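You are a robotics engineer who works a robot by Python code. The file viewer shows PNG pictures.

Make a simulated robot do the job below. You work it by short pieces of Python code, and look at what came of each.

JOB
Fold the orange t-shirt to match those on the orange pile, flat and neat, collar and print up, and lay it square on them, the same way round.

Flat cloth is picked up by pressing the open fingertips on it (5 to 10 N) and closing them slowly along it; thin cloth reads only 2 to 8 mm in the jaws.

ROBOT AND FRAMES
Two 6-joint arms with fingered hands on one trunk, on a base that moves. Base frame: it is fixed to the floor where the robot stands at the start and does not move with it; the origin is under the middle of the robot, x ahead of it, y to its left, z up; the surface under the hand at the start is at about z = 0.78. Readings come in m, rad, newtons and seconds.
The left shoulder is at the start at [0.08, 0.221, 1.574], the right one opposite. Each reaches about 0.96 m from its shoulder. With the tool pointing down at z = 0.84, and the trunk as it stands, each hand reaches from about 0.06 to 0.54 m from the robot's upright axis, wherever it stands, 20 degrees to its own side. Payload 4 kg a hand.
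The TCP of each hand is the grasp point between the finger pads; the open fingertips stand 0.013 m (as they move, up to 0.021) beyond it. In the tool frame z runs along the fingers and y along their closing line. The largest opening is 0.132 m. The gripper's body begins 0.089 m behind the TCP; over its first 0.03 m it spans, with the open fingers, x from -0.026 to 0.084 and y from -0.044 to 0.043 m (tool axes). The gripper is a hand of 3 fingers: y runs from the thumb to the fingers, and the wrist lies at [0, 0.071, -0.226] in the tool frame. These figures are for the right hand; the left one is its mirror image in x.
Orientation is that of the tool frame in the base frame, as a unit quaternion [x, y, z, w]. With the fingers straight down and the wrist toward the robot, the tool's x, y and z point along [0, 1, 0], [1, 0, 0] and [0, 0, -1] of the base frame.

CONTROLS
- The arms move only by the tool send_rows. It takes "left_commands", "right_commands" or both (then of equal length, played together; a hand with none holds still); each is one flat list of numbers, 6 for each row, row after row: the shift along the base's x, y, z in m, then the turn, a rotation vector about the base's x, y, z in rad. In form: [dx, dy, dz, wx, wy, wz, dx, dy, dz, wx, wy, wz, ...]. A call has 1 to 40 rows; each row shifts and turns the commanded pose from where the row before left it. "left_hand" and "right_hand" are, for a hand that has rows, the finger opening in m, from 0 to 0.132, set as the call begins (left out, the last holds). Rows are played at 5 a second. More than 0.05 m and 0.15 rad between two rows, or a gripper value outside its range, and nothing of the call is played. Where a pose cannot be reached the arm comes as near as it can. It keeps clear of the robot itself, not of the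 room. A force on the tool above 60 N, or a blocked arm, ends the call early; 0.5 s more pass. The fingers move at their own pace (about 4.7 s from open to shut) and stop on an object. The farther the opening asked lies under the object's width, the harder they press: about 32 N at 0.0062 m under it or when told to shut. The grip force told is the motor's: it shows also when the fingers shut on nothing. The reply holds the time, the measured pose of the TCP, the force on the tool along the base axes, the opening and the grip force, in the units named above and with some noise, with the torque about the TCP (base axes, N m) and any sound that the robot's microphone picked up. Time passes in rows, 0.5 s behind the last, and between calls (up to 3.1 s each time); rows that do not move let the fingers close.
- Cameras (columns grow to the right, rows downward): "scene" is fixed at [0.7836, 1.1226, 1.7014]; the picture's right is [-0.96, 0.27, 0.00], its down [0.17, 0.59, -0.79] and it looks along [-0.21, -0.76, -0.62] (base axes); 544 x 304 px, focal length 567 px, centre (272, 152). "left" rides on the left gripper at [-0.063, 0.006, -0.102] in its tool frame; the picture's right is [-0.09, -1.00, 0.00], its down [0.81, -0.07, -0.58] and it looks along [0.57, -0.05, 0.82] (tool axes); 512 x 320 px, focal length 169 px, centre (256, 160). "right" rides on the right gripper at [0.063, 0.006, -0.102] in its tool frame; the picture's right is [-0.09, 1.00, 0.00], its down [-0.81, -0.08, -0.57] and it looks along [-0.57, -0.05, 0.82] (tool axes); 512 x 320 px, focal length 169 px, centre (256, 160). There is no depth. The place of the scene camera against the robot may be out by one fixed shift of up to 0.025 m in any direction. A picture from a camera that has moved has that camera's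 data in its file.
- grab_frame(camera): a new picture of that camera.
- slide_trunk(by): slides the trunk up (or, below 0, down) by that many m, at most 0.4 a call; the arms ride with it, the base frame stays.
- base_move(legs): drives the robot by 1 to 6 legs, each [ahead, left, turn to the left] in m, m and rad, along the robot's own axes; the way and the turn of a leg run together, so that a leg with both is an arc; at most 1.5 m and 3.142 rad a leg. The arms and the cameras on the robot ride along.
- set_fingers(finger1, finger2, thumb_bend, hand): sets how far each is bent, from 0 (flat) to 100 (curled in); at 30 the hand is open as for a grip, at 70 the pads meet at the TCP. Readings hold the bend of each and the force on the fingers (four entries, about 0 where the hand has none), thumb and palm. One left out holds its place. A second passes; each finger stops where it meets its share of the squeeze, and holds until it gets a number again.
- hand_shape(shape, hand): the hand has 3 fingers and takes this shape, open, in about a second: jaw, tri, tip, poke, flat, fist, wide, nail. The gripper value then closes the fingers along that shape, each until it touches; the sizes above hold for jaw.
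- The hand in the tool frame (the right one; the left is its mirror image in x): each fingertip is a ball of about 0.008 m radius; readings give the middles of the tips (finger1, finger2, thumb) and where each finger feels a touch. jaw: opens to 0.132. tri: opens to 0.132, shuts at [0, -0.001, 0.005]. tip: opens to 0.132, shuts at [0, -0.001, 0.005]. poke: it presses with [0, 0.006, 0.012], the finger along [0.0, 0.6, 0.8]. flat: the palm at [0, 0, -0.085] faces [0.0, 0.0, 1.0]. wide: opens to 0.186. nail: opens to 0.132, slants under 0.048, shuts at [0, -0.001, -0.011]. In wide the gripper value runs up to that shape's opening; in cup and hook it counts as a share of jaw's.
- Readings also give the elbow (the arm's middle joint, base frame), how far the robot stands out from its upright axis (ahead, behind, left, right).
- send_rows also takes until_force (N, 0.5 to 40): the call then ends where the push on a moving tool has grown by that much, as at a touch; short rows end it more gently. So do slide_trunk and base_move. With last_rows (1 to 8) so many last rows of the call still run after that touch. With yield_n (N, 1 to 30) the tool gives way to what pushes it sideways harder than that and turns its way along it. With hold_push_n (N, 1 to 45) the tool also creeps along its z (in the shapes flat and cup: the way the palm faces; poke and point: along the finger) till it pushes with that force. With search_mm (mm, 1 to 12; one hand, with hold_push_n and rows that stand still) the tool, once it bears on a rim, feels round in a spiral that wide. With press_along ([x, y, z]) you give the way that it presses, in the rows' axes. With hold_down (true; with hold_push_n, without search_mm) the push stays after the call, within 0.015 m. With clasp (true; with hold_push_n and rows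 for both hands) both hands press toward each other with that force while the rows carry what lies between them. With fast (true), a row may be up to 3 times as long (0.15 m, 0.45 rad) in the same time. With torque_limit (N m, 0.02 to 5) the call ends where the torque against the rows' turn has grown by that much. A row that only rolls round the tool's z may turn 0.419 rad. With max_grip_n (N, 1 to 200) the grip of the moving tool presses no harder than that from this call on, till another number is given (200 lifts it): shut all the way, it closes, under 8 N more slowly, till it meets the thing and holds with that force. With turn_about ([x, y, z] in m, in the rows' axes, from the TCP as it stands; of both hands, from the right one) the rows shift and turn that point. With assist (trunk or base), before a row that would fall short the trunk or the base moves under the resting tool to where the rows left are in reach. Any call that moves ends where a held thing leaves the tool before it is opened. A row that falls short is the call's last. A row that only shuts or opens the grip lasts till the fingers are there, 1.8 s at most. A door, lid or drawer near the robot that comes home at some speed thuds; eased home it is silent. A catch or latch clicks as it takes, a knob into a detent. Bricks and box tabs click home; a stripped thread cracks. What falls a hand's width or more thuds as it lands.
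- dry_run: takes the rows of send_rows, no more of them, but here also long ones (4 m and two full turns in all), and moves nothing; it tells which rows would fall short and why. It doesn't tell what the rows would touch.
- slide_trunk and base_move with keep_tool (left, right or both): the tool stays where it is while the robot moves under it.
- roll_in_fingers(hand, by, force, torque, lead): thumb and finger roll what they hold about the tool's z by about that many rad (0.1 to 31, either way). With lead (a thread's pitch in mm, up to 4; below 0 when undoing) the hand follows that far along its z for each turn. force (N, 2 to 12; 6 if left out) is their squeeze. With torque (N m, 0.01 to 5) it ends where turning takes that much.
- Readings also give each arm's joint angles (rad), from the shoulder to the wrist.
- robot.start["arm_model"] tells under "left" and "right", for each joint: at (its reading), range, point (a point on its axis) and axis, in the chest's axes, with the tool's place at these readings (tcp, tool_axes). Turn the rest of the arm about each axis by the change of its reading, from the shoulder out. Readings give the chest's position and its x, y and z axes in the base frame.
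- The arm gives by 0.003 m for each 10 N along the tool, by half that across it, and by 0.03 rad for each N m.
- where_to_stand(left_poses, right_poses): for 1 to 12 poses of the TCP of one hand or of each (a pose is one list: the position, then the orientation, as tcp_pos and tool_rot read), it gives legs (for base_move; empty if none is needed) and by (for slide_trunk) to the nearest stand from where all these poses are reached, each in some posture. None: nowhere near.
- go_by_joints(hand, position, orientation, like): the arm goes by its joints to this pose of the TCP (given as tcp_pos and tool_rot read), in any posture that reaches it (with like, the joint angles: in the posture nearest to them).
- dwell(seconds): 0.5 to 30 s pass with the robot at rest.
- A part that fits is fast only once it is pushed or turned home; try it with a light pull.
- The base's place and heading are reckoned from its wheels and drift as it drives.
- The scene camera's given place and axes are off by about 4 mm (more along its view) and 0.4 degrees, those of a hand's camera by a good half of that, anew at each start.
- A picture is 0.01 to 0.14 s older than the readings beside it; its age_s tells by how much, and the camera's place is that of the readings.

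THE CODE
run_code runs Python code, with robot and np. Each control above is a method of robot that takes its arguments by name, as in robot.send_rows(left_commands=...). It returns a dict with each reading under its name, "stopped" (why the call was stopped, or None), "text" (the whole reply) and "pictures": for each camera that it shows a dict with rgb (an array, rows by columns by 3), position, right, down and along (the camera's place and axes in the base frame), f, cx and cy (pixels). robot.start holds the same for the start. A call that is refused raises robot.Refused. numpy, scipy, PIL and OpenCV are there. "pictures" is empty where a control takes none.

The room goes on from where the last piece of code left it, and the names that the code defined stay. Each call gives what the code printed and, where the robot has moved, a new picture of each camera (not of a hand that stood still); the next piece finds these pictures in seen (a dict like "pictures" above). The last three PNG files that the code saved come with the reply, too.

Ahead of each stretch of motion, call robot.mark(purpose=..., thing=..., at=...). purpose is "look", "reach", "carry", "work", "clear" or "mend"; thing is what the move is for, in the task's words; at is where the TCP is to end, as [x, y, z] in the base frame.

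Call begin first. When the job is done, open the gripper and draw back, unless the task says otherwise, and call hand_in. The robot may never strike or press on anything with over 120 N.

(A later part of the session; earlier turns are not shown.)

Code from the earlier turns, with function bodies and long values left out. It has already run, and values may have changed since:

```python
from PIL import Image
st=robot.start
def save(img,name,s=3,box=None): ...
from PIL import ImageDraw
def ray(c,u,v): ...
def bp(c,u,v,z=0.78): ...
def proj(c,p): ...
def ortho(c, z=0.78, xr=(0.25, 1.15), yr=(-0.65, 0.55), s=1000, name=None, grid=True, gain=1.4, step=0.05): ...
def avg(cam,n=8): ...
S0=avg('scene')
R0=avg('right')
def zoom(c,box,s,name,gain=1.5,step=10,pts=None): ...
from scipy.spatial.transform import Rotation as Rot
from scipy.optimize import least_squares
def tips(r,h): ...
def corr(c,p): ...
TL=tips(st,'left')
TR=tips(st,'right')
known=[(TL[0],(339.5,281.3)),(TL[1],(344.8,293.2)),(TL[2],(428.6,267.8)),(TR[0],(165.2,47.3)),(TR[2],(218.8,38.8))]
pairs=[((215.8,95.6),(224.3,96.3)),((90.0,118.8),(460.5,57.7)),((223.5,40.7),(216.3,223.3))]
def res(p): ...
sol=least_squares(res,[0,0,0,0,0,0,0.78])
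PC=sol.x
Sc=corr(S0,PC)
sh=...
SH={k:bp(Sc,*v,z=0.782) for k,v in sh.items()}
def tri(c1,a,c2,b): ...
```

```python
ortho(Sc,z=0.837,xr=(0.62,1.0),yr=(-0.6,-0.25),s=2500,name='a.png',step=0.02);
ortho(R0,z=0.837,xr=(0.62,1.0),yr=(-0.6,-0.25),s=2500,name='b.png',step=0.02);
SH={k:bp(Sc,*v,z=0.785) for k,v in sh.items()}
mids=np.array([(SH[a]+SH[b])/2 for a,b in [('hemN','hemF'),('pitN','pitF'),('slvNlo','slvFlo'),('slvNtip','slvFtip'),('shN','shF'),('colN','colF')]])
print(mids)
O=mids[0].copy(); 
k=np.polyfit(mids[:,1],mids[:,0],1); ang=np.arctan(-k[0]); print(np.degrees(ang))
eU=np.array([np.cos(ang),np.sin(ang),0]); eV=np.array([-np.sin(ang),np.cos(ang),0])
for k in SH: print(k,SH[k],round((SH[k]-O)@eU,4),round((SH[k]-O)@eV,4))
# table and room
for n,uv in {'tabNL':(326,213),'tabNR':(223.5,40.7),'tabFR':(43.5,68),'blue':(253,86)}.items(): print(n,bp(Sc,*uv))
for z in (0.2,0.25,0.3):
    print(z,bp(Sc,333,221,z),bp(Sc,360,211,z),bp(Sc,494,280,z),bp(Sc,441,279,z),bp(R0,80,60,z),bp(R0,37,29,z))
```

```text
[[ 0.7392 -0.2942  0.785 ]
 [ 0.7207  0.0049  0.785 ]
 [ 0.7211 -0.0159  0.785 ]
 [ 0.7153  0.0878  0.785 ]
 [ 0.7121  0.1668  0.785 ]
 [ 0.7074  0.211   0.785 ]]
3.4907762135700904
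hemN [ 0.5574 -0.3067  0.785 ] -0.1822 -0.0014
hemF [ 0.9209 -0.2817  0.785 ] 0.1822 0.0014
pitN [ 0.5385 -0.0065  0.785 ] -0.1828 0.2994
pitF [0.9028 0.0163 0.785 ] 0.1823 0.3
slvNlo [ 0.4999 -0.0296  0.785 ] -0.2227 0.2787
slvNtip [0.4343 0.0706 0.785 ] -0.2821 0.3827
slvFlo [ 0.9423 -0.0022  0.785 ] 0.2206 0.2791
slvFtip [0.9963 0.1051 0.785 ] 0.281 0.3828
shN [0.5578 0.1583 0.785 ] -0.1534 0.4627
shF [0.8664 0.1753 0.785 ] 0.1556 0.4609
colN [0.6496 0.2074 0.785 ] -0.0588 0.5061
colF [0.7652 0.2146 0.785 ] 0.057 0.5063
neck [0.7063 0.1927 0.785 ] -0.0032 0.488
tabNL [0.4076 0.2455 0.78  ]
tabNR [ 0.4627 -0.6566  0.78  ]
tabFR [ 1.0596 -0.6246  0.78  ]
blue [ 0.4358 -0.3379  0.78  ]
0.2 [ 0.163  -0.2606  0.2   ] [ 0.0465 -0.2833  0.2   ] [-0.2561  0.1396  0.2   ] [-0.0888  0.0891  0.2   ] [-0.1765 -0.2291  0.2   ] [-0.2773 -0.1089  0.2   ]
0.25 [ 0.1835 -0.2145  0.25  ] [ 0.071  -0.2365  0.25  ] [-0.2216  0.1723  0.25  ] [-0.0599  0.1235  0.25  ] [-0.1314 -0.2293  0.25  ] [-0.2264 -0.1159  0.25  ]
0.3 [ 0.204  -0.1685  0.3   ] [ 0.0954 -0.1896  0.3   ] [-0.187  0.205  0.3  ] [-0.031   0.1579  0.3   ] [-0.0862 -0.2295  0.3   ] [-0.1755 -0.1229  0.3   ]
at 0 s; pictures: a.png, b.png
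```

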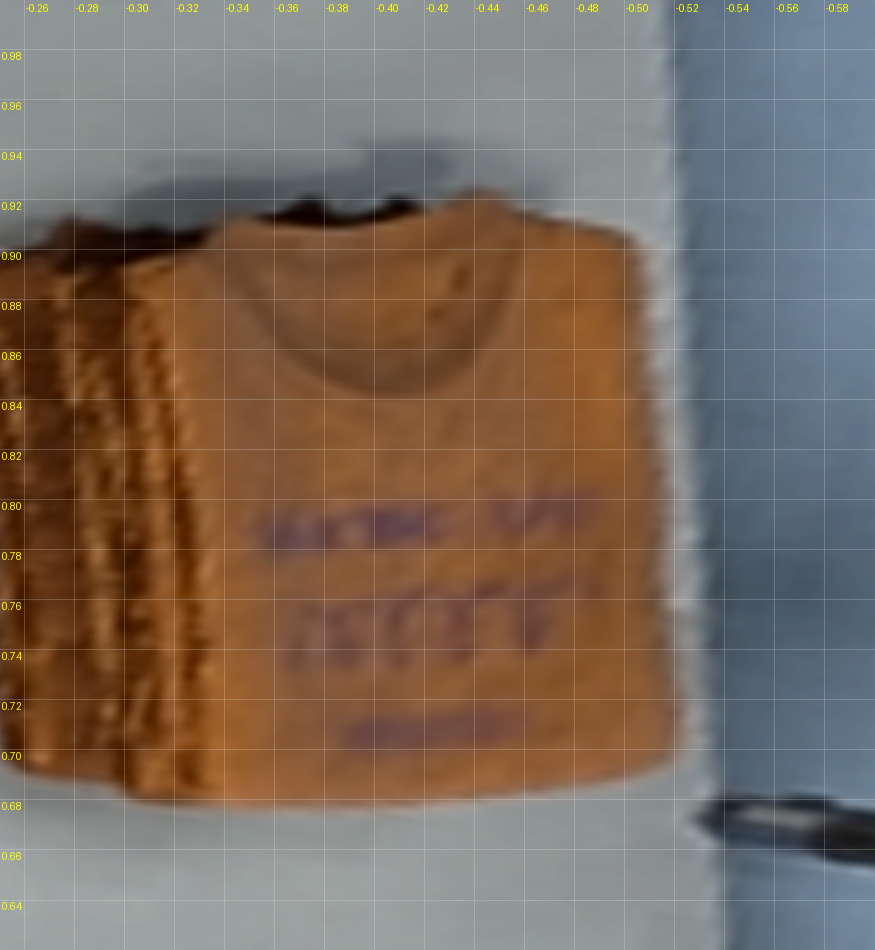

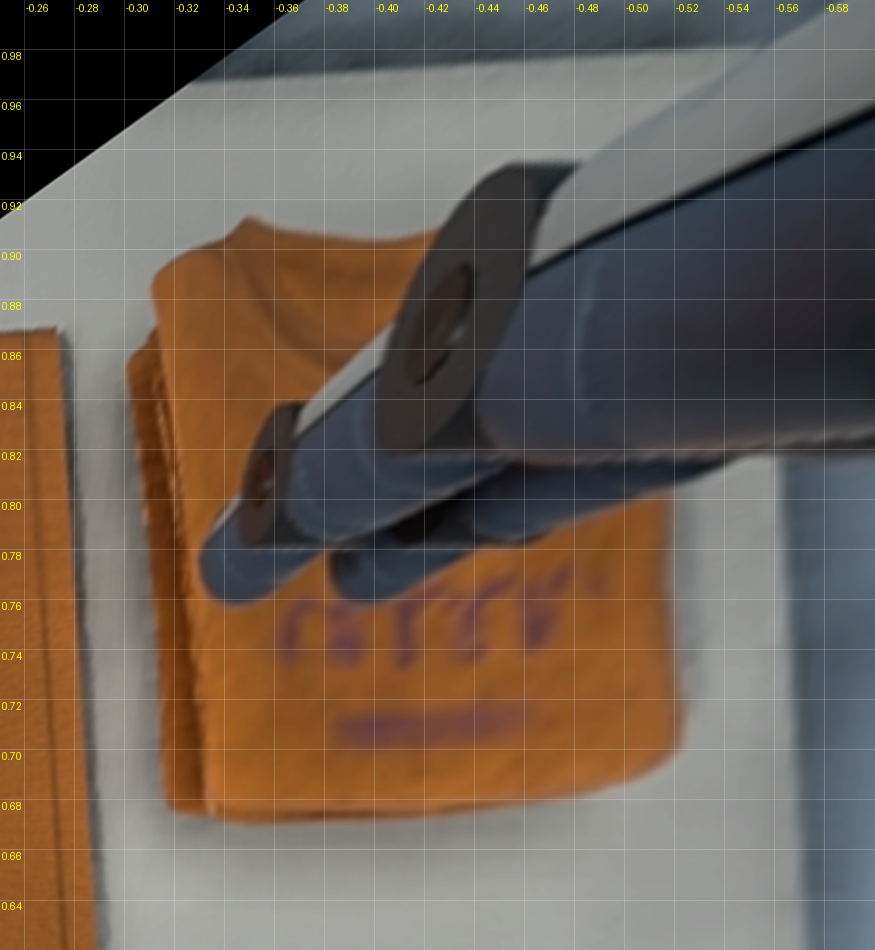

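```python
import os
print(os.cpu_count())
AM=st['arm_model']
def rotm(a,t):
    a=np.asarray(a,float);n=np.linalg.norm(a)
    if n<1e-9: return np.eye(3)
    a=a/n;K=np.array([[0,-a[2],a[1]],[a[2],0,-a[0]],[-a[1],a[0],0]])
    return np.eye(3)+np.sin(t)*K+(1-np.cos(t))*K@K
def fk(h,q,full=False):
    m=AM[h];R=np.eye(3);t=np.zeros(3);pts=[];axs=[]
    for i in range(7):
        p=np.array(m['point'][i]);pts.append(R@p+t);axs.append(R@np.array(m['axis'][i]))
        Ri=rotm(m['axis'][i],q[i]-m['at'][i]); t=t+R@(p-Ri@p);R=R@Ri
    P=R@np.array(m['tcp'])+t;Rt=R@np.array(m['tool_axes']).T
    return (P,Rt,np.array(pts),np.array(axs)) if full else (P,Rt)
IDX=[0,1,3,4,5,6]
def ik(h,P,Rt,q0,chest,yaw=0,it=60):
    Rz=rotm([0,0,1],-yaw);P=Rz@(np.array(P)-chest);Rt=Rz@Rt
    q=np.array(q0,float);rg=np.array(AM[h]['range'])
    for k in range(it):
        p,R,pts,axs=fk(h,q,True)
        e=np.r_[P-p,0.3*Rot.from_matrix(Rt@R.T).as_rotvec()]
        if np.linalg.norm(e)<2e-4:break
        J=np.array([np.r_[np.cross(axs[i],p-pts[i]),0.3*axs[i]] for i in IDX]).T
        dq=J.T@np.linalg.solve(J@J.T+2e-4*np.eye(6),e)
        dq*=min(1,0.3/max(1e-9,abs(dq).max()))
        q[IDX]+=dq;q=np.clip(q,rg[:,0],rg[:,1])
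    return q,np.linalg.norm(e)
def Rdown(psi,tilt=0,taxis=(0,1,0)):
    # psi: heading (deg) of tool y (thumb->fingers); then tilt (deg) about a base axis
    R0_=np.array([[0,1,0],[1,0,0],[0,0,-1.]]).T
    return rotm(taxis,np.radians(tilt))@rotm([0,0,1],np.radians(psi))@R0_
def W(u,v,z=0.785): 
    p=O+u*eU+v*eV; p=p.copy();p[2]=z;return p
q0={h:np.array(st[h+'_joint angles']) for h in('left','right')}
def margin(h,q):
    rg=np.array(AM[h]['range']);return min(min(q[i]-rg[i,0],rg[i,1]-q[i]) for i in IDX)
def ikpath(h,P,psi,chest,yaw=0,tilt=0,taxis=(0,1,0)):
    q=q0[h].copy()
    for s in np.linspace(0,1,6)[1:]:
        q,e=ik(h,P,Rdown(psi*s,tilt*s,taxis),q,chest,yaw)
    return q,e
for bx in (0.1,0.2,0.28):
  for cz in (1.2,1.3,1.4):
    print('bx',bx,'cz',cz)
    for h,P,n in [('left',W(-0.24,0.34),'Lnear'),('left',W(0.24,0.34),'Lfar'),('right',W(-0.16,0.03),'Rnear'),('right',W(0.16,0.03),'Rfar')]:
        s=''
        for psi in (-180,-135,-90,-45,0,45,90,135,180):
            q,e=ikpath(h,P,psi,np.array([bx,0,cz]))
            s+=f' {psi}:'+(f'{margin(h,q):.2f}' if e<1e-3 else ' -- ')
        print('  ',n,s)
```

```text
2
bx 0.1 cz 1.2
   Lnear  -180:0.24 -135: --  -90: --  -45: --  0: --  45: --  90:0.13 135:0.08 180: -- 
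   Lfar  -180: --  -135: --  -90: --  -45: --  0: --  45: --  90: --  135: --  180: -- 
   Rnear  -180: --  -135:0.21 -90: --  -45: --  0: --  45: --  90: --  135:0.32 180: -- 
   Rfar  -180: --  -135: --  -90: --  -45: --  0: --  45: --  90: --  135:0.68 180: -- 
bx 0.1 cz 1.3
   Lnear  -180:0.44 -135:0.18 -90: --  -45: --  0: --  45: --  90:0.38 135:0.14 180: -- 
   Lfar  -180: --  -135: --  -90: --  -45: --  0: --  45: --  90: --  135: --  180: -- 
   Rnear  -180:0.01 -135:0.45 -90: --  -45: --  0: --  45: --  90:0.14 135:0.58 180: -- 
   Rfar  -180: --  -135: --  -90: --  -45: --  0: --  45: --  90: --  135: --  180: -- 
bx 0.1 cz 1.4
   Lnear  -180:0.64 -135:0.40 -90: --  -45: --  0: --  45:0.12 90:0.62 135:0.20 180: -- 
   Lfar  -180: --  -135: --  -90: --  -45: --  0: --  45: --  90: --  135: --  180: -- 
   Rnear  -180:0.05 -135:0.69 -90:0.21 -45: --  0: --  45: --  90:0.36 135:0.73 180: -- 
   Rfar  -180: --  -135: --  -90: --  -45: --  0: --  45: --  90: --  135: --  180: -- 
bx 0.2 cz 1.2
   Lnear  -180:0.06 -135: --  -90: --  -45: --  0: --  45: --  90:0.07 135: --  180: -- 
   Lfar  -180: --  -135: --  -90: --  -45: --  0: --  45: --  90: --  135: --  180: -- 
   Rnear  -180:0.03 -135:0.14 -90: --  -45: --  0: --  45: --  90: --  135:0.12 180: -- 
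   Rfar  -180: --  -135:0.50 -90:0.13 -45: --  0: --  45: --  90:0.18 135:0.54 180: -- 
bx 0.2 cz 1.3
   Lnear  -180:0.29 -135:0.03 -90: --  -45: --  0: --  45: --  90:0.30 135: --  180: -- 
   Lfar  -180: --  -135: --  -90: --  -45: --  0: --  45: --  90: --  135:0.60 180:0.20
   Rnear  -180:0.08 -135:0.38 -90: --  -45: --  0: --  45: --  90:0.12 135:0.33 180: -- 
   Rfar  -180: --  -135: --  -90: --  -45: --  0: --  45: --  90: --  135: --  180: -- 
bx 0.2 cz 1.4
   Lnear  -180:0.57 -135:0.25 -90: --  -45: --  0: --  45:0.21 90:0.58 135: --  180: -- 
   Lfar  -180: --  -135: --  -90: --  -45: --  0: --  45: --  90: --  135: --  180: -- 
   Rnear  -180:0.14 -135:0.65 -90:0.13 -45: --  0: --  45: --  90:0.35 135:0.61 180: -- 
   Rfar  -180: --  -135: --  -90: --  -45: --  0: --  45: --  90: --  135: --  180: -- 
bx 0.28 cz 1.2
   Lnear  -180: --  -135: --  -90: --  -45: --  0: --  45: --  90: --  135: --  180: -- 
   Lfar  -180:0.13 -135:0.41 -90: --  -45: --  0: --  45: --  90:0.29 135:0.40 180: -- 
   Rnear  -180: --  -135: --  -90: --  -45: --  0: --  45: --  90: --  135: --  180: -- 
   Rfar  -180: --  -135:0.37 -90: --  -45: --  0: --  45: --  90:0.05 135:0.42 180: -- 
bx 0.28 cz 1.3
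   Lnear  -180:0.22 -135: --  -90: --  -45: --  0: --  45:0.13 90:0.18 135: --  180: -- 
   Lfar  -180: --  -135:0.63 -90: --  -45: --  0: --  45: --  90:0.50 135:0.50 180:0.19
   Rnear  -180:0.16 -135:0.23 -90: --  -45: --  0: --  45: --  90:0.14 135:0.18 180: -- 
   Rfar  -180: --  -135:0.60 -90:0.18 -45: --  0: --  45: --  90:0.24 135:0.66 180: -- 
bx 0.28 cz 1.4
   Lnear  -180:0.51 -135:0.10 -90: --  -45: --  0: --  45:0.36 90:0.47 135: --  180: -- 
   Lfar  -180: --  -135: --  -90: --  -45: --  0: --  45: --  90: --  135: --  180:0.28
   Rnear  -180:0.31 -135:0.52 -90:0.08 -45: --  0: --  45: --  90:0.37 135:0.47 180: -- 
   Rfar  -180: --  -135: --  -90: --  -45: --  0: --  45: --  90: --  135:0.82 180: --
at 0 s; pictures: none, as the robot has not moved
```

```python
def wrap(a): return (a+np.pi)%(2*np.pi)-np.pi
GEO={}
for h in('left','right'):
    q=np.zeros(7);P,R,pts,axs=fk(h,q,True)
    print(h,'zero pose\n',pts,'\n',axs,'\n',P,'\n',R)
    GEO[h]=dict(P=P,R=R,pts=pts,axs=axs,wt=R.T@(pts[5]-P))
    print(GEO[h]['wt'])
```

```text
left zero pose
 [[ 0.0747  0.2195  0.1042]
 [ 0.075   0.2196  0.0005]
 [ 0.0754  0.2197 -0.112 ]
 [ 0.1142  0.2199 -0.3744]
 [ 0.0766  0.22   -0.4839]
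 [ 0.0773  0.2202 -0.7164]
 [ 0.0775  0.2202 -0.7864]] 
 [[-0.0032 -0.0008  1.    ]
 [-0.     -1.     -0.0008]
 [ 0.      0.      0.    ]
 [-0.     -1.     -0.0008]
 [-0.0031 -0.0008  1.    ]
 [-0.     -1.     -0.0008]
 [-0.003  -0.0007  1.0001]] 
 [ 0.1688  0.2204 -0.9344] 
 [[ 0.      0.7641  0.6451]
 [ 1.     -0.0005  0.0006]
 [ 0.0008  0.6451 -0.7641]]
[-0.      0.0707 -0.2256]
right zero pose
 [[ 0.0747 -0.2221  0.1038]
 [ 0.075  -0.2221  0.0002]
 [ 0.0754 -0.222  -0.1124]
 [ 0.1142 -0.2217 -0.3746]
 [ 0.0766 -0.2217 -0.4843]
 [ 0.0773 -0.2216 -0.7168]
 [ 0.0775 -0.2215 -0.7868]] 
 [[ 0.0032  0.0008 -1.    ]
 [ 0.0001 -1.     -0.0008]
 [ 0.      0.      0.    ]
 [ 0.0001 -1.     -0.0008]
 [ 0.0033  0.0008 -1.    ]
 [ 0.     -1.     -0.0008]
 [ 0.0034  0.0007 -1.    ]] 
 [ 0.1689 -0.2213 -0.9348] 
 [[ 0.0001  0.7639  0.6454]
 [ 1.     -0.0005  0.0005]
 [ 0.0007  0.6454 -0.7639]]
[-0.0001  0.0707 -0.2256]
at 0 s; pictures: none, as the robot has not moved
```

```python
WT=np.array([0,0.0707,-0.2256])
RT0=np.array([[0,0.764,0.6452],[1,0,0],[0,0.6452,-0.764]])
L1=np.hypot(0.038,0.375);A1=np.arctan2(0.038,0.375);L2=np.hypot(0.038,0.342);A2=np.arctan2(-0.038,0.342)
def aik(h,P,Rt,stand):
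    # stand=(bx,by,heading,chest z); returns both wrist branches: (q,margin,elbow,wrist,reach)
    bx,by,hd,cz=stand; sg=1 if h=='left' else -1
    Rz=rotm([0,0,1],hd); C=np.array([bx,by,cz])+Rz@np.array([0.008,0.004,0])
    Sh=C+Rz@np.array([0.075,sg*0.2208,0])
    Wp=np.array(P)+Rt@WT; d=Rz.T@(Wp-Sh); D=np.linalg.norm(d)
    if D>0.7195: return []
    yaw=np.arctan2(d[1],d[0]); el=np.arctan2(np.hypot(d[0],d[1]),-d[2])
    b=np.arccos(np.clip((D*D-L1*L1-L2*L2)/(2*L1*L2),-1,1))
    a=el-np.arctan2(L2*np.sin(b),L1+L2*np.cos(b))
    q2=a-A1; q4=b+A1-A2
    Rf=Rz@rotm([0,0,1],yaw)@rotm([0,-1,0],q2+q4)
    E=Sh+Rz@rotm([0,0,1],yaw)@np.array([L1*np.sin(a),0,-L1*np.cos(a)])
    M=Rf.T@Rt@RT0.T
    out=[]
    for s in(1,-1):
        be=s*np.arccos(np.clip(M[2,2],-1,1))
        al=np.arctan2(s*M[1,2],s*M[0,2]); ga=np.arctan2(s*M[2,1],-s*M[2,0])
        q=np.array([sg*yaw,q2,0,q4,sg*al,-be,sg*ga])
        out.append((q,margin(h,q),E,Wp,D))
    return out
for h in('left','right'):
    print(aik(h,st[h+'_tcp_pos'],Rot.from_quat(st[h+'_tool_rot']).as_matrix(),(-0.003,-0.003,0,1.574))[0],q0[h])
def scan(h,P,stand,psis=range(-180,180,15),tilt=0,taxis=(0,1,0)):
    s=''
    for psi in psis:
        o=aik(h,P,Rdown(psi,tilt,taxis),stand)
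        if not o: s+='  .. '
        else: s+=' '+''.join((c+str(min(9,int(x[1]*10)))) if x[1]>0.02 else '--' for c,x in zip('ab',o))
    return s
print(' '*22+''.join(f'{p:5d}' for p in range(-180,180,15)))
for stand in [(0.11,0,0,1.2),(0.11,0,0,1.3),(0.22,-0.06,0,1.25),(0.22,-0.06,0,1.35),(0.22,-0.06,-0.3,1.3)]:
    print(stand)
    for h,P,n in [('left',W(-0.23,0.34),'Lnear'),('left',W(0.0,0.34,0.92),'Lmid'),('left',W(0.23,0.34),'Lfar'),('right',W(-0.16,0.03),'Rnear'),('right',W(0,0.03,0.86),'Rmid'),('right',W(0.16,0.03),'Rfar')]:
        print(f'{n:22s}'+scan(h,P,stand))
```

```text
(array([ 0.7099,  0.5755,  0.    ,  0.8798, -0.4745, -1.9817, -0.7846]), np.float64(0.025474314737008896), array([0.259 , 0.3756, 1.2801]), array([0.5133, 0.5941, 1.2029]), np.float64(0.6812492175387794)) [ 0.714  0.562  0.     0.909 -0.476 -1.988 -0.794]
(array([ 0.1238,  0.7801,  0.    ,  0.5119, -0.0896, -1.9906, -0.1333]), np.float64(0.016484076723250363), array([ 0.3685, -0.2557,  1.3342]), array([ 0.6844, -0.295 ,  1.2035]), np.float64(0.7129310349400377)) [ 0.124  0.744  0.     0.586 -0.089 -2.021 -0.136]
                       -180 -165 -150 -135 -120 -105  -90  -75  -60  -45  -30  -15    0   15   30   45   60   75   90  105  120  135  150  165
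(0.11, 0, 0, 1.2)
Lnear                  a2b1 a2b2 a0b0 ---- ---- ---- ---- ---- ---- ---- ---- ---- ---- ---- ---- ---- ---- ---- a1b1 a2b2 a2b0 a0-- ---- a1--
Lmid                   a1-- a1b1 a1b1 a0b0 ---- ---- ---- ---- ---- ---- ---- ---- ---- ---- ---- ---- ---- ---- ---- a0b0 a1b1 a1b0 ---- ----
Lfar                    ..   ..   ..   ..   ..   ..   ..   ..   ..   ..   ..   ..   ..   ..   ..   ..   ..   ..   ..   ..   ..   ..   ..   .. 
Rnear                  ---- a2b0 a3b2 a1b1 a0b0 ---- ---- ---- ---- ---- ---- ---- ---- ---- ---- ---- ---- ---- ---- a0b0 a2b2 a3b1 a2-- ----
Rmid                   ---- a1-- a2b1 a2b2 a1b1 ---- ---- ---- ---- ---- ---- ---- ---- ---- ---- ---- ---- ---- ---- a0b0 a1b1 a2b2 a2b0 ----
Rfar                   ---- a2-- a5b1 a7b2 a6b3 a3b3  ..   ..   ..   ..   ..   ..   ..   ..   ..   ..   ..   ..   ..  a4b4 a6b3 a6b2 a4b0 a1--
(0.11, 0, 0, 1.3)
Lnear                  a4b1 a4b3 a3b3 a1b1 ---- ---- ---- ---- ---- ---- ---- ---- ---- ---- ---- ---- a0b0 a2b2 a3b3 a4b2 a4b0 a1-- ---- a2--
Lmid                   a1-- a3b1 a3b2 a2b2 a0b0 ---- ---- ---- ---- ---- ---- ---- ---- ---- ---- ---- ---- ---- a1b1 a2b2 a3b2 a2b0 a0-- ----
Lfar                    ..   ..   ..   ..   ..   ..   ..   ..   ..   ..   ..   ..   ..   ..   ..   ..   ..   ..   ..   ..   ..   ..   ..   .. 
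Rnear                  a0-- a3b0 a5b2 a4b3 a2b2 a1b1 ---- ---- ---- ---- ---- ---- ---- ---- ---- ---- ---- ---- a1b1 a3b3 a4b3 a5b1 a3b0 ----
Rmid                   ---- a2-- a4b1 a4b2 a2b2 a1b1 a0b0 ---- ---- ---- ---- ---- ---- ---- ---- ---- ---- ---- a1b1 a2b2 a3b3 a4b1 a3b0 a0--
Rfar                   ---- a3-- a5b2  ..   ..   ..   ..   ..   ..   ..   ..   ..   ..   ..   ..   ..   ..   ..   ..   ..   ..  a4b3 a5b1 a1--
(0.22, -0.06, 0, 1.25)
Lnear                  a0b0 a0b0 a1b1 ---- ---- ---- ---- ---- ---- ---- ---- ---- ---- ---- ---- ---- ---- a1b1 a0b0 a0b0 a0b0 a0-- ---- a0b0
Lmid                   a0-- a1b1 a0b0 ---- ---- ---- ---- ---- ---- ---- ---- ---- ---- ---- ---- ---- ---- ---- ---- ---- a0b0 a1b1 a0-- ----
Lfar                   a0-- a3b0 a6b2 a6b3 a5b3 a3b3 a3b3  ..   ..   ..   ..   ..   ..   ..   ..   ..   ..  a3b3 a4b4 a5b3 a6b2 a5b1 a2-- ----
Rnear                  ---- a1-- a1b1 a1b1 a2b2 a0b0 ---- ---- ---- ---- ---- ---- ---- ---- ---- ---- ---- ---- ---- a0b0 a2b2 a1b1 a1b1 a1--
Rmid                   ---- a0-- a2b0 a2b2 a1b1 ---- ---- ---- ---- ---- ---- ---- ---- ---- ---- ---- ---- ---- ---- ---- a0b0 a2b2 a3b1 a1--
Rfar                   ---- a1-- a3b0 a5b2 a4b3 a3b3 a2b2 a0b0 ---- ---- ---- ---- ---- ---- ---- ---- ---- a0b0 a1b1 a3b3 a4b3 a5b2 a4b1 a1--
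(0.22, -0.06, 0, 1.35)
Lnear                  a3b2 a3b3 a3b3 a2b2 a0b0 ---- ---- ---- ---- ---- ---- ---- ---- ---- ---- ---- a1b1 a3b3 a3b3 a3b2 a3b1 a1-- a0-- a3b0
Lmid                   a1-- a3b1 a3b2 a1b1 a0b0 ---- ---- ---- ---- ---- ---- ---- ---- ---- ---- ---- ---- ---- a0b0 a2b2 a3b2 a3b0 a0-- ----
Lfar                   a1-- a4b1 a7b2 a6b3 a3b3  ..   ..   ..   ..   ..   ..   ..   ..   ..   ..   ..   ..   ..   ..  a4b4 a6b3 a7b2 a3b0 ----
Rnear                  ---- a2-- a3b1 a4b3 a4b3 a2b2 a1b1 ---- ---- ---- ---- ---- ---- ---- ---- ---- ---- ---- a1b1 a2b2 a4b3 a4b3 a3b1 a2--
Rmid                   ---- a1-- a3b0 a4b2 a3b3 a2b2 a0b0 ---- ---- ---- ---- ---- ---- ---- ---- ---- ---- ---- a0b0 a1b1 a3b3 a4b2 a4b1 a1--
Rfar                   ---- a1-- a5b1 a7b2 a7b3 a5b4 a4b4 a3b3 a2b2  ..   ..   ..   ..   ..   ..   ..   ..  a3b3 a4b4 a5b4 a6b3 a8b3 a5b1 a2--
(0.22, -0.06, -0.3, 1.3)
Lnear                  a0b0 a1b1 a1b1 a0b0 ---- ---- ---- ---- ---- ---- ---- ---- ---- ---- ---- ---- a0b0 a1b1 a1b1 a0b0 a0b0 a0-- a0-- a0b0
Lmid                   a0-- a1b1 a1b1 a0b0 ---- ---- ---- ---- ---- ---- ---- ---- ---- ---- ---- ---- ---- ---- ---- a0b0 a1b1 a1b1 a1-- ----
Lfar                   ---- a3b0 a6b1 a6b3 a4b3 a3b3 a2b2 a1b1 ---- ---- ---- ---- ---- ---- ---- ---- a1b1 a2b2 a3b3 a4b3 a6b3 a6b1 a3b0 a0--
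Rnear                  ---- a1-- a3b0 a4b2 a3b3 a2b2 a0b0 ---- ---- ---- ---- ---- ---- ---- ---- ---- ---- ---- ---- a1b1 a3b3 a4b3 a4b1 a2--
Rmid                   ---- a0-- a3b0 a4b2 a3b3 a1b1 a0b0 ---- ---- ---- ---- ---- ---- ---- ---- ---- ---- ---- ---- a1b1 a2b2 a3b2 a4b1 a1--
Rfar                   ---- a1-- a4b1 a7b2 a7b3 a5b4  ..   ..   ..   ..   ..   ..   ..   ..   ..   ..   ..   ..   ..  a4b4 a6b3 a8b3 a6b1 a2--
at 0 s; pictures: none, as the robot has not moved
```

```python
from scipy.spatial.transform import Slerp
last=st
def pose(h,r=None):
    r=r or last; return np.array(r[h+'_tcp_pos']),Rot.from_quat(r[h+'_tool_rot']).as_matrix()
def stand_now(r=None):
    r=r or last; x,y,hd=r['robot x, y, heading']; return (x,y,hd,r['chest position'][2])
def to_rows(poses):
    rows=[]
    for (p0,R0_),(p1,R1_) in zip(poses[:-1],poses[1:]):
        rows.append(np.r_[p1-p0,Rot.from_matrix(R1_@R0_.T).as_rotvec()])
    return np.array(rows)
def flat(r): return [float(x) for x in np.asarray(r).ravel()]
def att(psi,pitch=0,roll=0):
    # psi heading of thumb->fingers; pitch>0 tilts tool z toward the fingers' side; roll about the closing line
    R=Rdown(psi)
    return R@rotm([1,0,0],-np.radians(pitch))@rotm([0,1,0],np.radians(roll))
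def smooth(n):
    s=np.linspace(0,1,n+1); return 0.5*s+0.5*(3*s*s-2*s**3)
def check(h,poses,stand,br=0,verbose=False):
    out=[]
    for p,R in poses:
        o=aik(h,p,R,stand)
        if not o: out.append(None); continue
        out.append(o[br])
    s=' '.join('X' if o is None else f'{o[1]:.2f}' for o in out)
    jumps=[abs(a[0]-b[0]).max() for a,b in zip(out[:-1],out[1:]) if a is not None and b is not None]
    print(h,'margins',s,'| max step %.2f'%(max(jumps) if jumps else -1),'| max D %.3f'%max([o[4] for o in out if o] or [9]),'| min elbow z %.2f'%min([o[2][2] for o in out if o] or [9]))
    if verbose:
        for o in out:
            if o: print('   ',o[0],o[2],o[3])
    return out
def show(r,keys=('tcp_pos','contact_force','width','grasp_force','finger forces')):
    global last; last=r
    print('t',r['clock'],'stopped:',r['stopped'],'| base',r.get('robot x, y, heading'),'chest',r.get('chest position'))
    for h in('left','right'):
        print('  ',h,*[f'{k}={r.get(h+"_"+k)}' for k in keys])
    return r
STAND=(0.19,-0.05,0,1.38)
for h,P in [('left',W(-0.23,0.345,0.80)),('right',W(-0.155,0.035,0.80)),('left',W(0.23,0.345,0.80)),('right',W(0.155,0.035,0.80))]:
    for psi in (-165,): print(h,P,[ (o[0],round(o[1],2),o[2],round(o[4],3)) for o in aik(h,P,att(psi),STAND)[:1]])
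n=26;ss=smooth(n)
off=np.array([-0.19,0.05,0.194])
tg={'left':W(-0.23,0.345,0.87)+off,'right':W(-0.155,0.035,0.87)+off}
PL={}
for h in tg:
    p0,Ra=pose(h)
    PL[h]=[(p0,Ra)]+[(p0+(tg[h]-p0)*s**1.3,att(-165*s,38*np.sin(np.pi*s)**1.0)) for s in ss[1:]]
    check(h,PL[h],stand_now()); r_=to_rows(PL[h]); print(np.linalg.norm(r_[:,3:],axis=1).max(),tg[h])
```

```text
left [0.4886 0.0362 0.8   ] [(array([-0.8171, -0.4499,  0.    ,  2.1308, -0.6222, -1.35  , -2.0267]), np.float64(0.43), array([0.1848, 0.2688, 1.0258]), np.float64(0.415))]
right [ 0.5823 -0.2687  0.8   ] [(array([ 0.0836, -0.3754,  0.    ,  2.0813,  0.2547, -1.0488,  2.7442]), np.float64(0.26), array([ 0.1712, -0.2583,  1.0172]), np.float64(0.429))]
left [0.9477 0.0642 0.8   ] [(array([-0.2095,  0.8184,  0.    ,  0.4886, -0.4624, -0.7164, -2.4107]), np.float64(0.45), array([0.5662, 0.1125, 1.1515]), np.float64(0.714))]
right [ 0.8917 -0.2498  0.8   ] [(array([ 0.0024,  0.486 ,  0.    ,  1.0773,  0.2183, -0.8911,  2.7992]), np.float64(0.2), array([ 0.4817, -0.2673,  1.0662]), np.float64(0.655))]
left margins 0.03 0.04 0.07 0.10 0.14 0.18 0.22 0.26 0.28 0.29 0.29 0.28 0.26 0.25 0.23 0.23 0.24 0.25 0.28 0.31 0.34 0.32 0.29 0.27 0.25 0.25 0.24 | max step 0.15 | max D 0.681 | min elbow z 1.20
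0.1406727480202361 [0.2986 0.0862 1.064 ]
right margins 0.02 -0.02 -0.05 -0.05 -0.04 -0.01 0.04 0.09 0.14 0.19 0.22 0.24 0.25 0.25 0.24 0.23 0.23 0.24 0.26 0.29 0.33 0.39 0.44 0.37 0.31 0.24 0.19 | max step 0.18 | max D 0.714 | min elbow z 1.20
0.1406727480202361 [ 0.3923 -0.2187  1.064 ]
at 0 s; pictures: none, as the robot has not moved
```

```python
n=27;ss=smooth(n)
for h in tg:
    p0,Ra=pose(h)
    PL[h]=[(p0,Ra)]+[(p0+(tg[h]-p0)*s**1.3,att(-165*s,38*np.sin(np.pi*s**0.8))) for s in ss[1:]]
    check(h,PL[h],stand_now()); r_=to_rows(PL[h]); print(np.linalg.norm(r_[:,3:],axis=1).max(),tg[h])
d=robot.dry_run(left_commands=flat(to_rows(PL['left'])),right_commands=flat(to_rows(PL['right'])))
print(d['text'])
```

```text
left margins 0.03 0.06 0.10 0.14 0.18 0.23 0.26 0.28 0.30 0.30 0.29 0.28 0.27 0.26 0.25 0.25 0.26 0.27 0.30 0.33 0.36 0.33 0.30 0.27 0.26 0.25 0.24 0.24 | max step 0.16 | max D 0.681 | min elbow z 1.20
0.13780004486574807 [0.2986 0.0862 1.064 ]
right margins 0.02 -0.03 -0.03 -0.01 0.02 0.07 0.12 0.16 0.21 0.24 0.25 0.26 0.26 0.25 0.24 0.23 0.23 0.24 0.26 0.29 0.33 0.38 0.43 0.45 0.38 0.31 0.25 0.19 | max step 0.29 | max D 0.714 | min elbow z 1.20
0.13780004486574807 [ 0.3923 -0.2187  1.064 ]
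right hand would fall short: row 1, 2, 3, 4, 5, 6, 7, 8, 9, 10, 11, 12, 13, 14, 15, 16, 17, 18, 19, 20, 21, 22, 23, 24, 25, 26 (row 1: joint 5 at its end (1 is at the shoulder); short by 0.003 m and 0.105 rad; another posture of the arm reaches the last pose; with assist the robot looks for a place from which the rows are in reach)
left fingertips at the last pose, as now bent (base frame): [[0.223, 0.078, 1.06], [0.229, 0.055, 1.06], [0.37, 0.105, 1.061]]
right fingertips at the last pose, as now bent (base frame): [[0.322, -0.25, 1.06], [0.316, -0.227, 1.06], [0.463, -0.2, 1.061]]
at 0 s; pictures: scene
```

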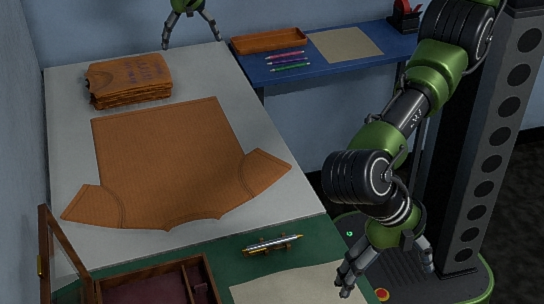

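```python
def fkw(h,q,stand):
    bx,by,hd,cz=stand; sg=1 if h=='left' else -1
    Rz=rotm([0,0,1],hd); C=np.array([bx,by,cz])+Rz@np.array([0.008,0.004,0])
    Sh=C+Rz@np.array([0.075,sg*0.2208,0])
    Ry=Rz@rotm([0,0,1],sg*q[0]); a=q[1]+A1; b=q[1]+q[3]+A2
    Wp=Sh+Ry@(L1*np.array([np.sin(a),0,-np.cos(a)])+L2*np.array([np.sin(b),0,-np.cos(b)]))
    Rt=Ry@rotm([0,-1,0],q[1]+q[3])@rotm([0,0,1],sg*q[4])@rotm([0,-1,0],q[5])@rotm([0,0,1],sg*q[6])@RT0
    return Wp-Rt@WT,Rt
def jpath(h,P,R,ss,stand=None):
    stand=stand or stand_now(); p0,Ra=pose(h)
    qa=aik(h,p0,Ra,stand)[0][0]; qb=aik(h,P,R,stand)[0][0]
    return [(p0,Ra)]+[fkw(h,qa+(qb-qa)*s,stand) for s in ss[1:-1]]+[(np.array(P),R)]
for h in tg:
    PL[h]=jpath(h,tg[h],att(-165),ss)
    check(h,PL[h],stand_now()); r_=to_rows(PL[h]); print(np.linalg.norm(r_[:,3:],axis=1).max(),np.linalg.norm(r_[:,:3],axis=1).max())
    print(np.array([p for p,R in PL[h]])[::3])
d=robot.dry_run(left_commands=flat(to_rows(PL['left'])),right_commands=flat(to_rows(PL['right'])))
print(d['text'])
```

```text
left margins 0.03 0.04 0.05 0.06 0.07 0.09 0.11 0.13 0.14 0.16 0.19 0.21 0.23 0.25 0.27 0.29 0.31 0.33 0.36 0.38 0.39 0.41 0.43 0.39 0.35 0.31 0.27 0.24 | max step 0.07 | max D 0.681 | min elbow z 1.20
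0.13530425775984334 0.03201090021111991
[[0.4426 0.5935 0.9773]
 [0.4742 0.5418 0.9689]
 [0.5031 0.4654 0.9611]
 [0.5148 0.373  0.9576]
 [0.5012 0.279  0.9612]
 [0.4642 0.1983 0.973 ]
 [0.4145 0.1407 0.9924]
 [0.3649 0.1071 1.017 ]
 [0.3249 0.0915 1.0427]
 [0.2986 0.0862 1.064 ]]
right margins 0.02 0.04 0.05 0.07 0.10 0.12 0.15 0.18 0.21 0.24 0.27 0.30 0.34 0.37 0.40 0.44 0.47 0.50 0.54 0.57 0.60 0.61 0.55 0.49 0.40 0.32 0.25 0.19 | max step 0.14 | max D 0.714 | min elbow z 1.20
0.1462306489373058 0.01896866072084149
[[ 0.6131 -0.2952  0.9781]
 [ 0.6203 -0.3082  0.9648]
 [ 0.6208 -0.3244  0.9553]
 [ 0.606  -0.3381  0.9544]
 [ 0.5728 -0.3429  0.9612]
 [ 0.5265 -0.3337  0.9727]
 [ 0.4784 -0.3103  0.9885]
 [ 0.4382 -0.2779  1.0103]
 [ 0.4097 -0.2446  1.0375]
 [ 0.3923 -0.2187  1.064 ]]
every row is in reach
left fingertips at the last pose, as now bent (base frame): [[0.223, 0.077, 1.06], [0.229, 0.054, 1.06], [0.37, 0.104, 1.061]]
right fingertips at the last pose, as now bent (base frame): [[0.322, -0.25, 1.06], [0.315, -0.227, 1.06], [0.463, -0.2, 1.061]]
at 0 s; pictures: scene
```

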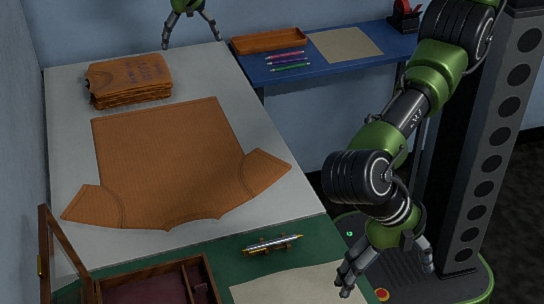

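```python
robot.mark(purpose='reach',thing='orange t-shirt, near sleeve and hem corner',at=[float(x) for x in tg['left']])
r=show(robot.send_rows(left_commands=flat(to_rows(PL['left'])),right_commands=flat(to_rows(PL['right'])),left_hand=0.046,right_hand=0.046))
print(r['text'])
```

```text
t 6.0 stopped: None | base [-0.0033, -0.0032, -0.002] chest [0.0006, 0.0002, 1.574]
   left tcp_pos=[0.2974, 0.0856, 1.0648] contact_force=[0.4, 0.2, -0.1] width=0.0462 grasp_force=0.1 finger forces=[0.0, 0.0, 0.0, 0.1, 0.0, 0.0]
   right tcp_pos=[0.3906, -0.2191, 1.0651] contact_force=[-0.2, -0.2, 0.0] width=0.0453 grasp_force=0.1 finger forces=[0.1, 0.0, 0.0, 0.1, 0.0, 0.1]
clock: 6.0
left_tcp_pos: [0.2974, 0.0856, 1.0648]
left_tool_rot: [0.793, -0.609, 0.0, 0.002]
left_contact_force: [0.4, 0.2, -0.1]
left_wrist_torque: [-0.03, 0.06, 0.01]
left_width: 0.0462
left_grasp_force: 0.1
left_shape: jaw
left_bend: [56.0, 56.0, 56.0]
left_finger forces: [0.0, 0.0, 0.0, 0.1, 0.0, 0.0]
left_fingertips: [[-0.0124, 0.0313, 0.005], [0.0116, 0.0297, 0.0052], [0.0003, -0.0319, 0.0035]]
left_joint angles: [-0.796, -0.433, 0.0, 2.328, -0.592, -1.515, -2.166]
left_elbow: [-0.006, 0.309, 1.218]
right_tcp_pos: [0.3906, -0.2191, 1.0651]
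right_tool_rot: [0.793, -0.609, 0.0, 0.001]
right_contact_force: [-0.2, -0.2, 0.0]
right_wrist_torque: [0.04, -0.03, 0.0]
right_width: 0.0453
right_grasp_force: 0.1
right_shape: jaw
right_bend: [56.0, 56.0, 56.0]
right_finger forces: [0.1, 0.0, 0.0, 0.1, 0.0, 0.1]
right_fingertips: [[0.0117, 0.0302, 0.0053], [-0.0113, 0.0308, 0.005], [-0.0007, -0.032, 0.0031]]
right_joint angles: [0.066, -0.346, 0.0, 2.269, 0.218, -1.262, 2.819]
right_elbow: [-0.011, -0.215, 1.208]
left joints allow a turn about the tool's z of: [0.698, -0.698]
right joints allow a turn about the tool's z of: [0.0, -1.222]
trunk travel left (down, up): [-0.827, 0.013]
robot x, y, heading: [-0.0033, -0.0032, -0.002]
stands out: [0.46, 0.29, 0.39, 0.31]
chest position: [0.0006, 0.0002, 1.574]
chest axes: [[1.0, 0.0, -0.0003], [0.0, 1.0, -0.0001], [0.0003, 0.0001, 1.0]]
at 6 s; pictures: scene, right, left
```

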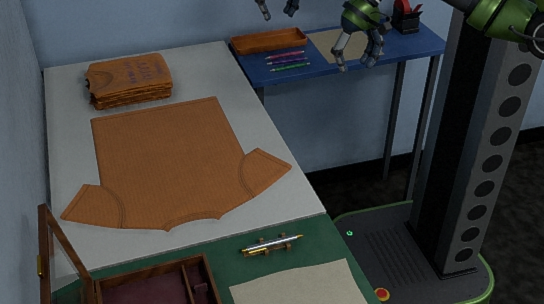

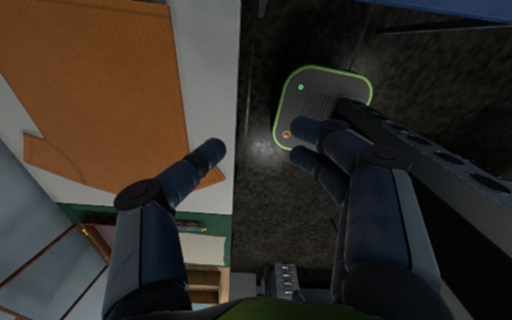

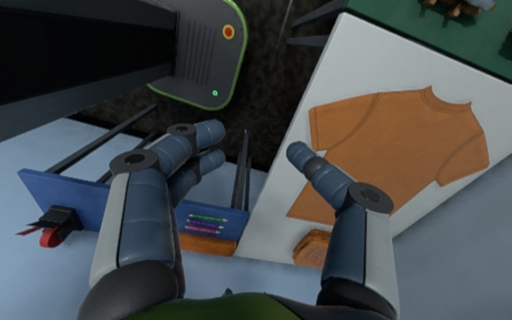

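```python
L1c=avg('left');R1c=avg('right');S1=corr(avg('scene'),PC)
ortho(L1c,z=0.0,xr=(-0.4,0.9),yr=(-0.8,0.5),s=700,name='a.png',gain=3.5,step=0.1);
ortho(L1c,z=0.22,xr=(-0.4,0.9),yr=(-0.8,0.5),s=700,name='b.png',gain=3,step=0.1);
ortho(L1c,z=0.785,xr=(0.35,1.1),yr=(-0.6,0.35),s=1200,name='c.png',gain=1.4);
```

```text
at 6 s; pictures: a.png, b.png, c.png
```

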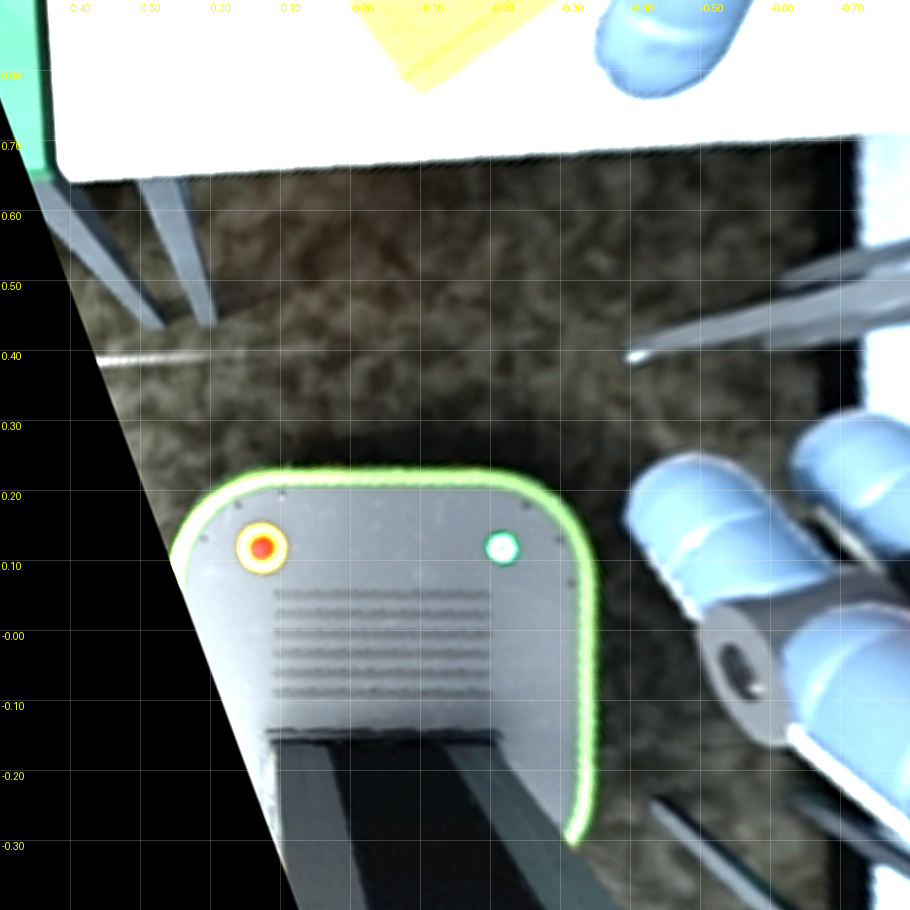

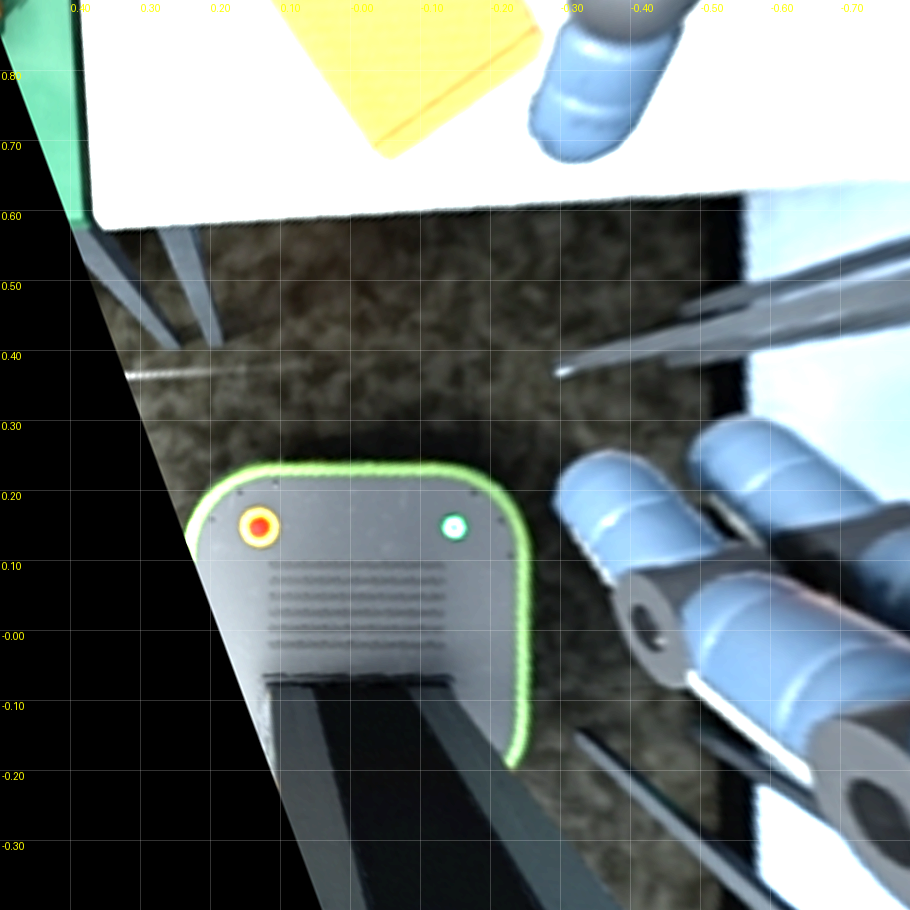

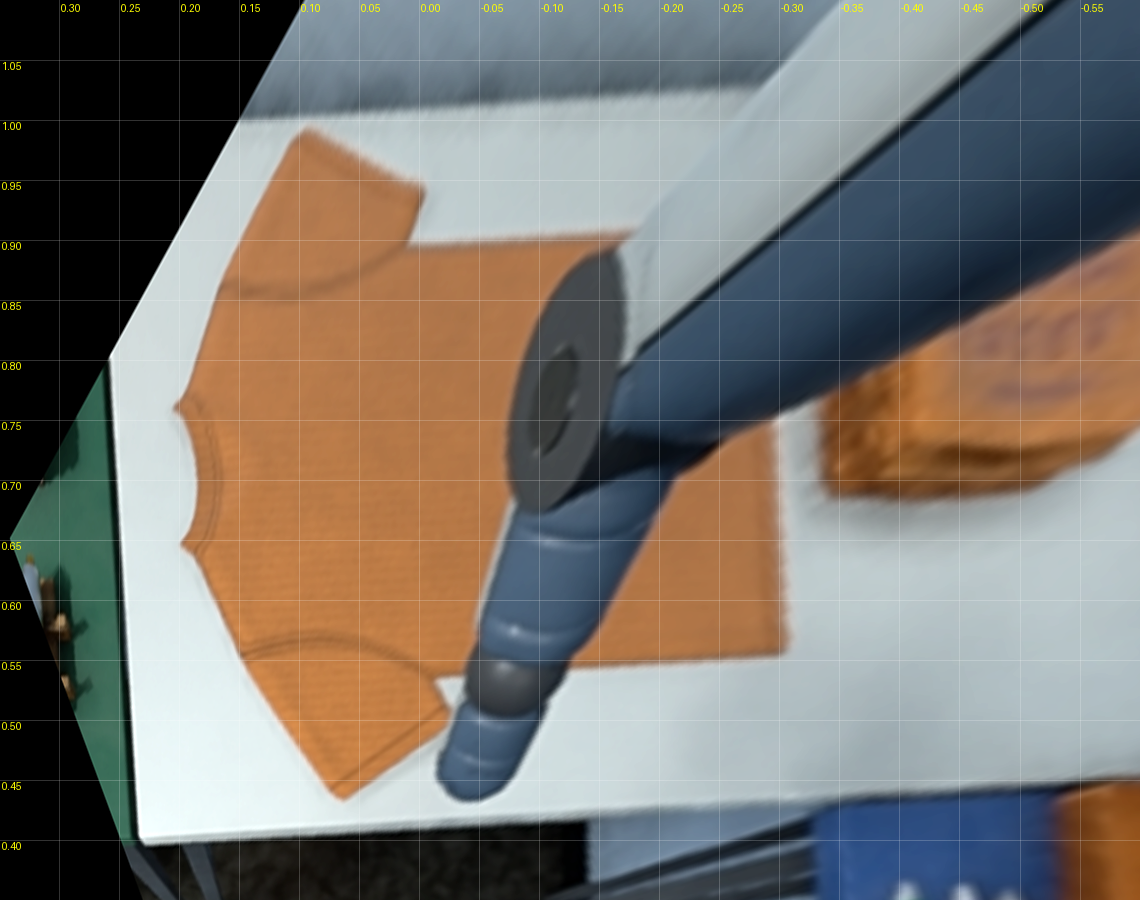

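```python
pa=np.radians(5.5);eA=np.array([np.cos(pa),np.sin(pa),0]);eB=np.array([-np.sin(pa),np.cos(pa),0]);PN=np.array([0.677,-0.425,0])
def PW(a,b,z): p=PN+a*eA+b*eB;p=p.copy();p[2]=z;return p
A=np.degrees(ang)
PH={'near':[('left',W(-0.23,0.345,0.795),att(-168)),('left',W(-0.09,0.345,0.93),att(-172)),('left',W(0.05,0.345,0.81),att(-175,25)),('right',W(-0.155,0.035,0.795),att(-163)),('right',W(-0.03,0.035,0.81),att(-163,25))],
'far':[('left',W(0.235,0.345,0.795),att(-175)),('left',W(0.09,0.345,0.93),att(-172)),('left',W(-0.05,0.345,0.81),att(-168,-25)),('right',W(0.155,0.035,0.795),att(-163)),('right',W(0.03,0.035,0.81),att(-163,-25))],
'halfLfarP':[('left',W(0.07,0.46,0.795),att(93)),('left',W(0.07,0.25,1.0),att(93)),('left',W(0.07,0.02,0.82),att(93,20)),('right',W(-0.07,0.46,0.795),att(-87)),('right',W(-0.07,0.25,1.0),att(-87)),('right',W(-0.07,0.02,0.82),att(-87,-20))],
'halfLfarN':[('left',W(0.07,0.46,0.795),att(-95)),('left',W(0.07,0.25,1.0),att(-95)),('left',W(0.07,0.02,0.82),att(-95,-0)),('right',W(-0.07,0.46,0.795),att(-87)),('right',W(-0.07,0.25,1.0),att(-87)),('right',W(-0.07,0.02,0.82),att(-87,-20))],
'halfLnearN':[('left',W(-0.07,0.46,0.795),att(-95)),('left',W(-0.07,0.25,1.0),att(-95)),('left',W(-0.07,0.02,0.82),att(-95,-0)),('right',W(0.07,0.46,0.795),att(-87)),('right',W(0.07,0.25,1.0),att(-87)),('right',W(0.07,0.02,0.82),att(-87,-20))],
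'pick':[('left',W(0.065,0.24,0.80),att(-87,30)),('right',W(-0.065,0.24,0.80),att(-87,30)),('left',W(0.065,0.1,1.05),att(-87,45)),('right',W(-0.065,0.1,1.05),att(-87,45))],
'lay':[('left',PW(0.27,0.065,1.05),att(5,50)),('right',PW(0.27,-0.065,1.05),att(5,50)),('left',PW(0.02,0.065,0.86),att(5,60)),('right',PW(0.02,-0.065,0.86),att(5,60))]}
def evalph(ph,b):
    best=(-9,0)
    for cz in np.arange(1.15,1.58,0.025):
        m=9
        for h,P,R in PH[ph]:
            o=aik(h,P,R,(*b,cz))
            m=min(m,-1 if not o else min(o[0][1],(0.7195-o[0][4])*15))
        best=max(best,(round(m,2),round(cz,3)))
    return best
for b in [(0.2,-0.08,0),(0.24,-0.09,0),(0.28,-0.1,0),(0.2,-0.08,-0.2),(0.24,-0.09,-0.2),(0.2,-0.08,-0.4),(0.2,-0.04,-0.2)]:
    print(b,{k:tuple(float(x) for x in evalph(k,b)) for k in PH})
```

```text
(0.2, -0.08, 0) {'near': (0.08, 1.525), 'far': (0.18, 1.375), 'halfLfarP': (-0.06, 1.3), 'halfLfarN': (-0.42, 1.15), 'halfLnearN': (-0.44, 1.35), 'pick': (-0.07, 1.5), 'lay': (-1.0, 1.575)}
(0.24, -0.09, 0) {'near': (0.05, 1.55), 'far': (0.17, 1.425), 'halfLfarP': (0.05, 1.375), 'halfLfarN': (-0.38, 1.275), 'halfLnearN': (-0.45, 1.375), 'pick': (0.05, 1.55), 'lay': (0.08, 1.425)}
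(0.28, -0.1, 0) {'near': (0.01, 1.575), 'far': (0.16, 1.475), 'halfLfarP': (0.12, 1.425), 'halfLfarN': (-0.3, 1.375), 'halfLnearN': (-0.42, 1.425), 'pick': (0.11, 1.575), 'lay': (0.21, 1.5)}
(0.2, -0.08, -0.2) {'near': (0.08, 1.55), 'far': (0.15, 1.4), 'halfLfarP': (0.08, 1.375), 'halfLfarN': (-0.35, 1.3), 'halfLnearN': (-0.54, 1.175), 'pick': (0.05, 1.525), 'lay': (0.25, 1.425)}
(0.24, -0.09, -0.2) {'near': (0.05, 1.575), 'far': (0.16, 1.45), 'halfLfarP': (0.14, 1.425), 'halfLfarN': (-0.29, 1.375), 'halfLnearN': (-0.55, 1.2), 'pick': (0.08, 1.55), 'lay': (0.34, 1.5)}
(0.2, -0.08, -0.4) {'near': (0.05, 1.5), 'far': (0.05, 1.35), 'halfLfarP': (0.07, 1.4), 'halfLfarN': (-0.24, 1.4), 'halfLnearN': (-1.0, 1.575), 'pick': (-0.03, 1.475), 'lay': (0.38, 1.475)}
(0.2, -0.04, -0.2) {'near': (0.16, 1.525), 'far': (0.24, 1.4), 'halfLfarP': (0.01, 1.35), 'halfLfarN': (-0.44, 1.225), 'halfLnearN': (-0.56, 1.3), 'pick': (0.04, 1.55), 'lay': (0.11, 1.35)}
at 6 s; pictures: none, as the robot has not moved
```

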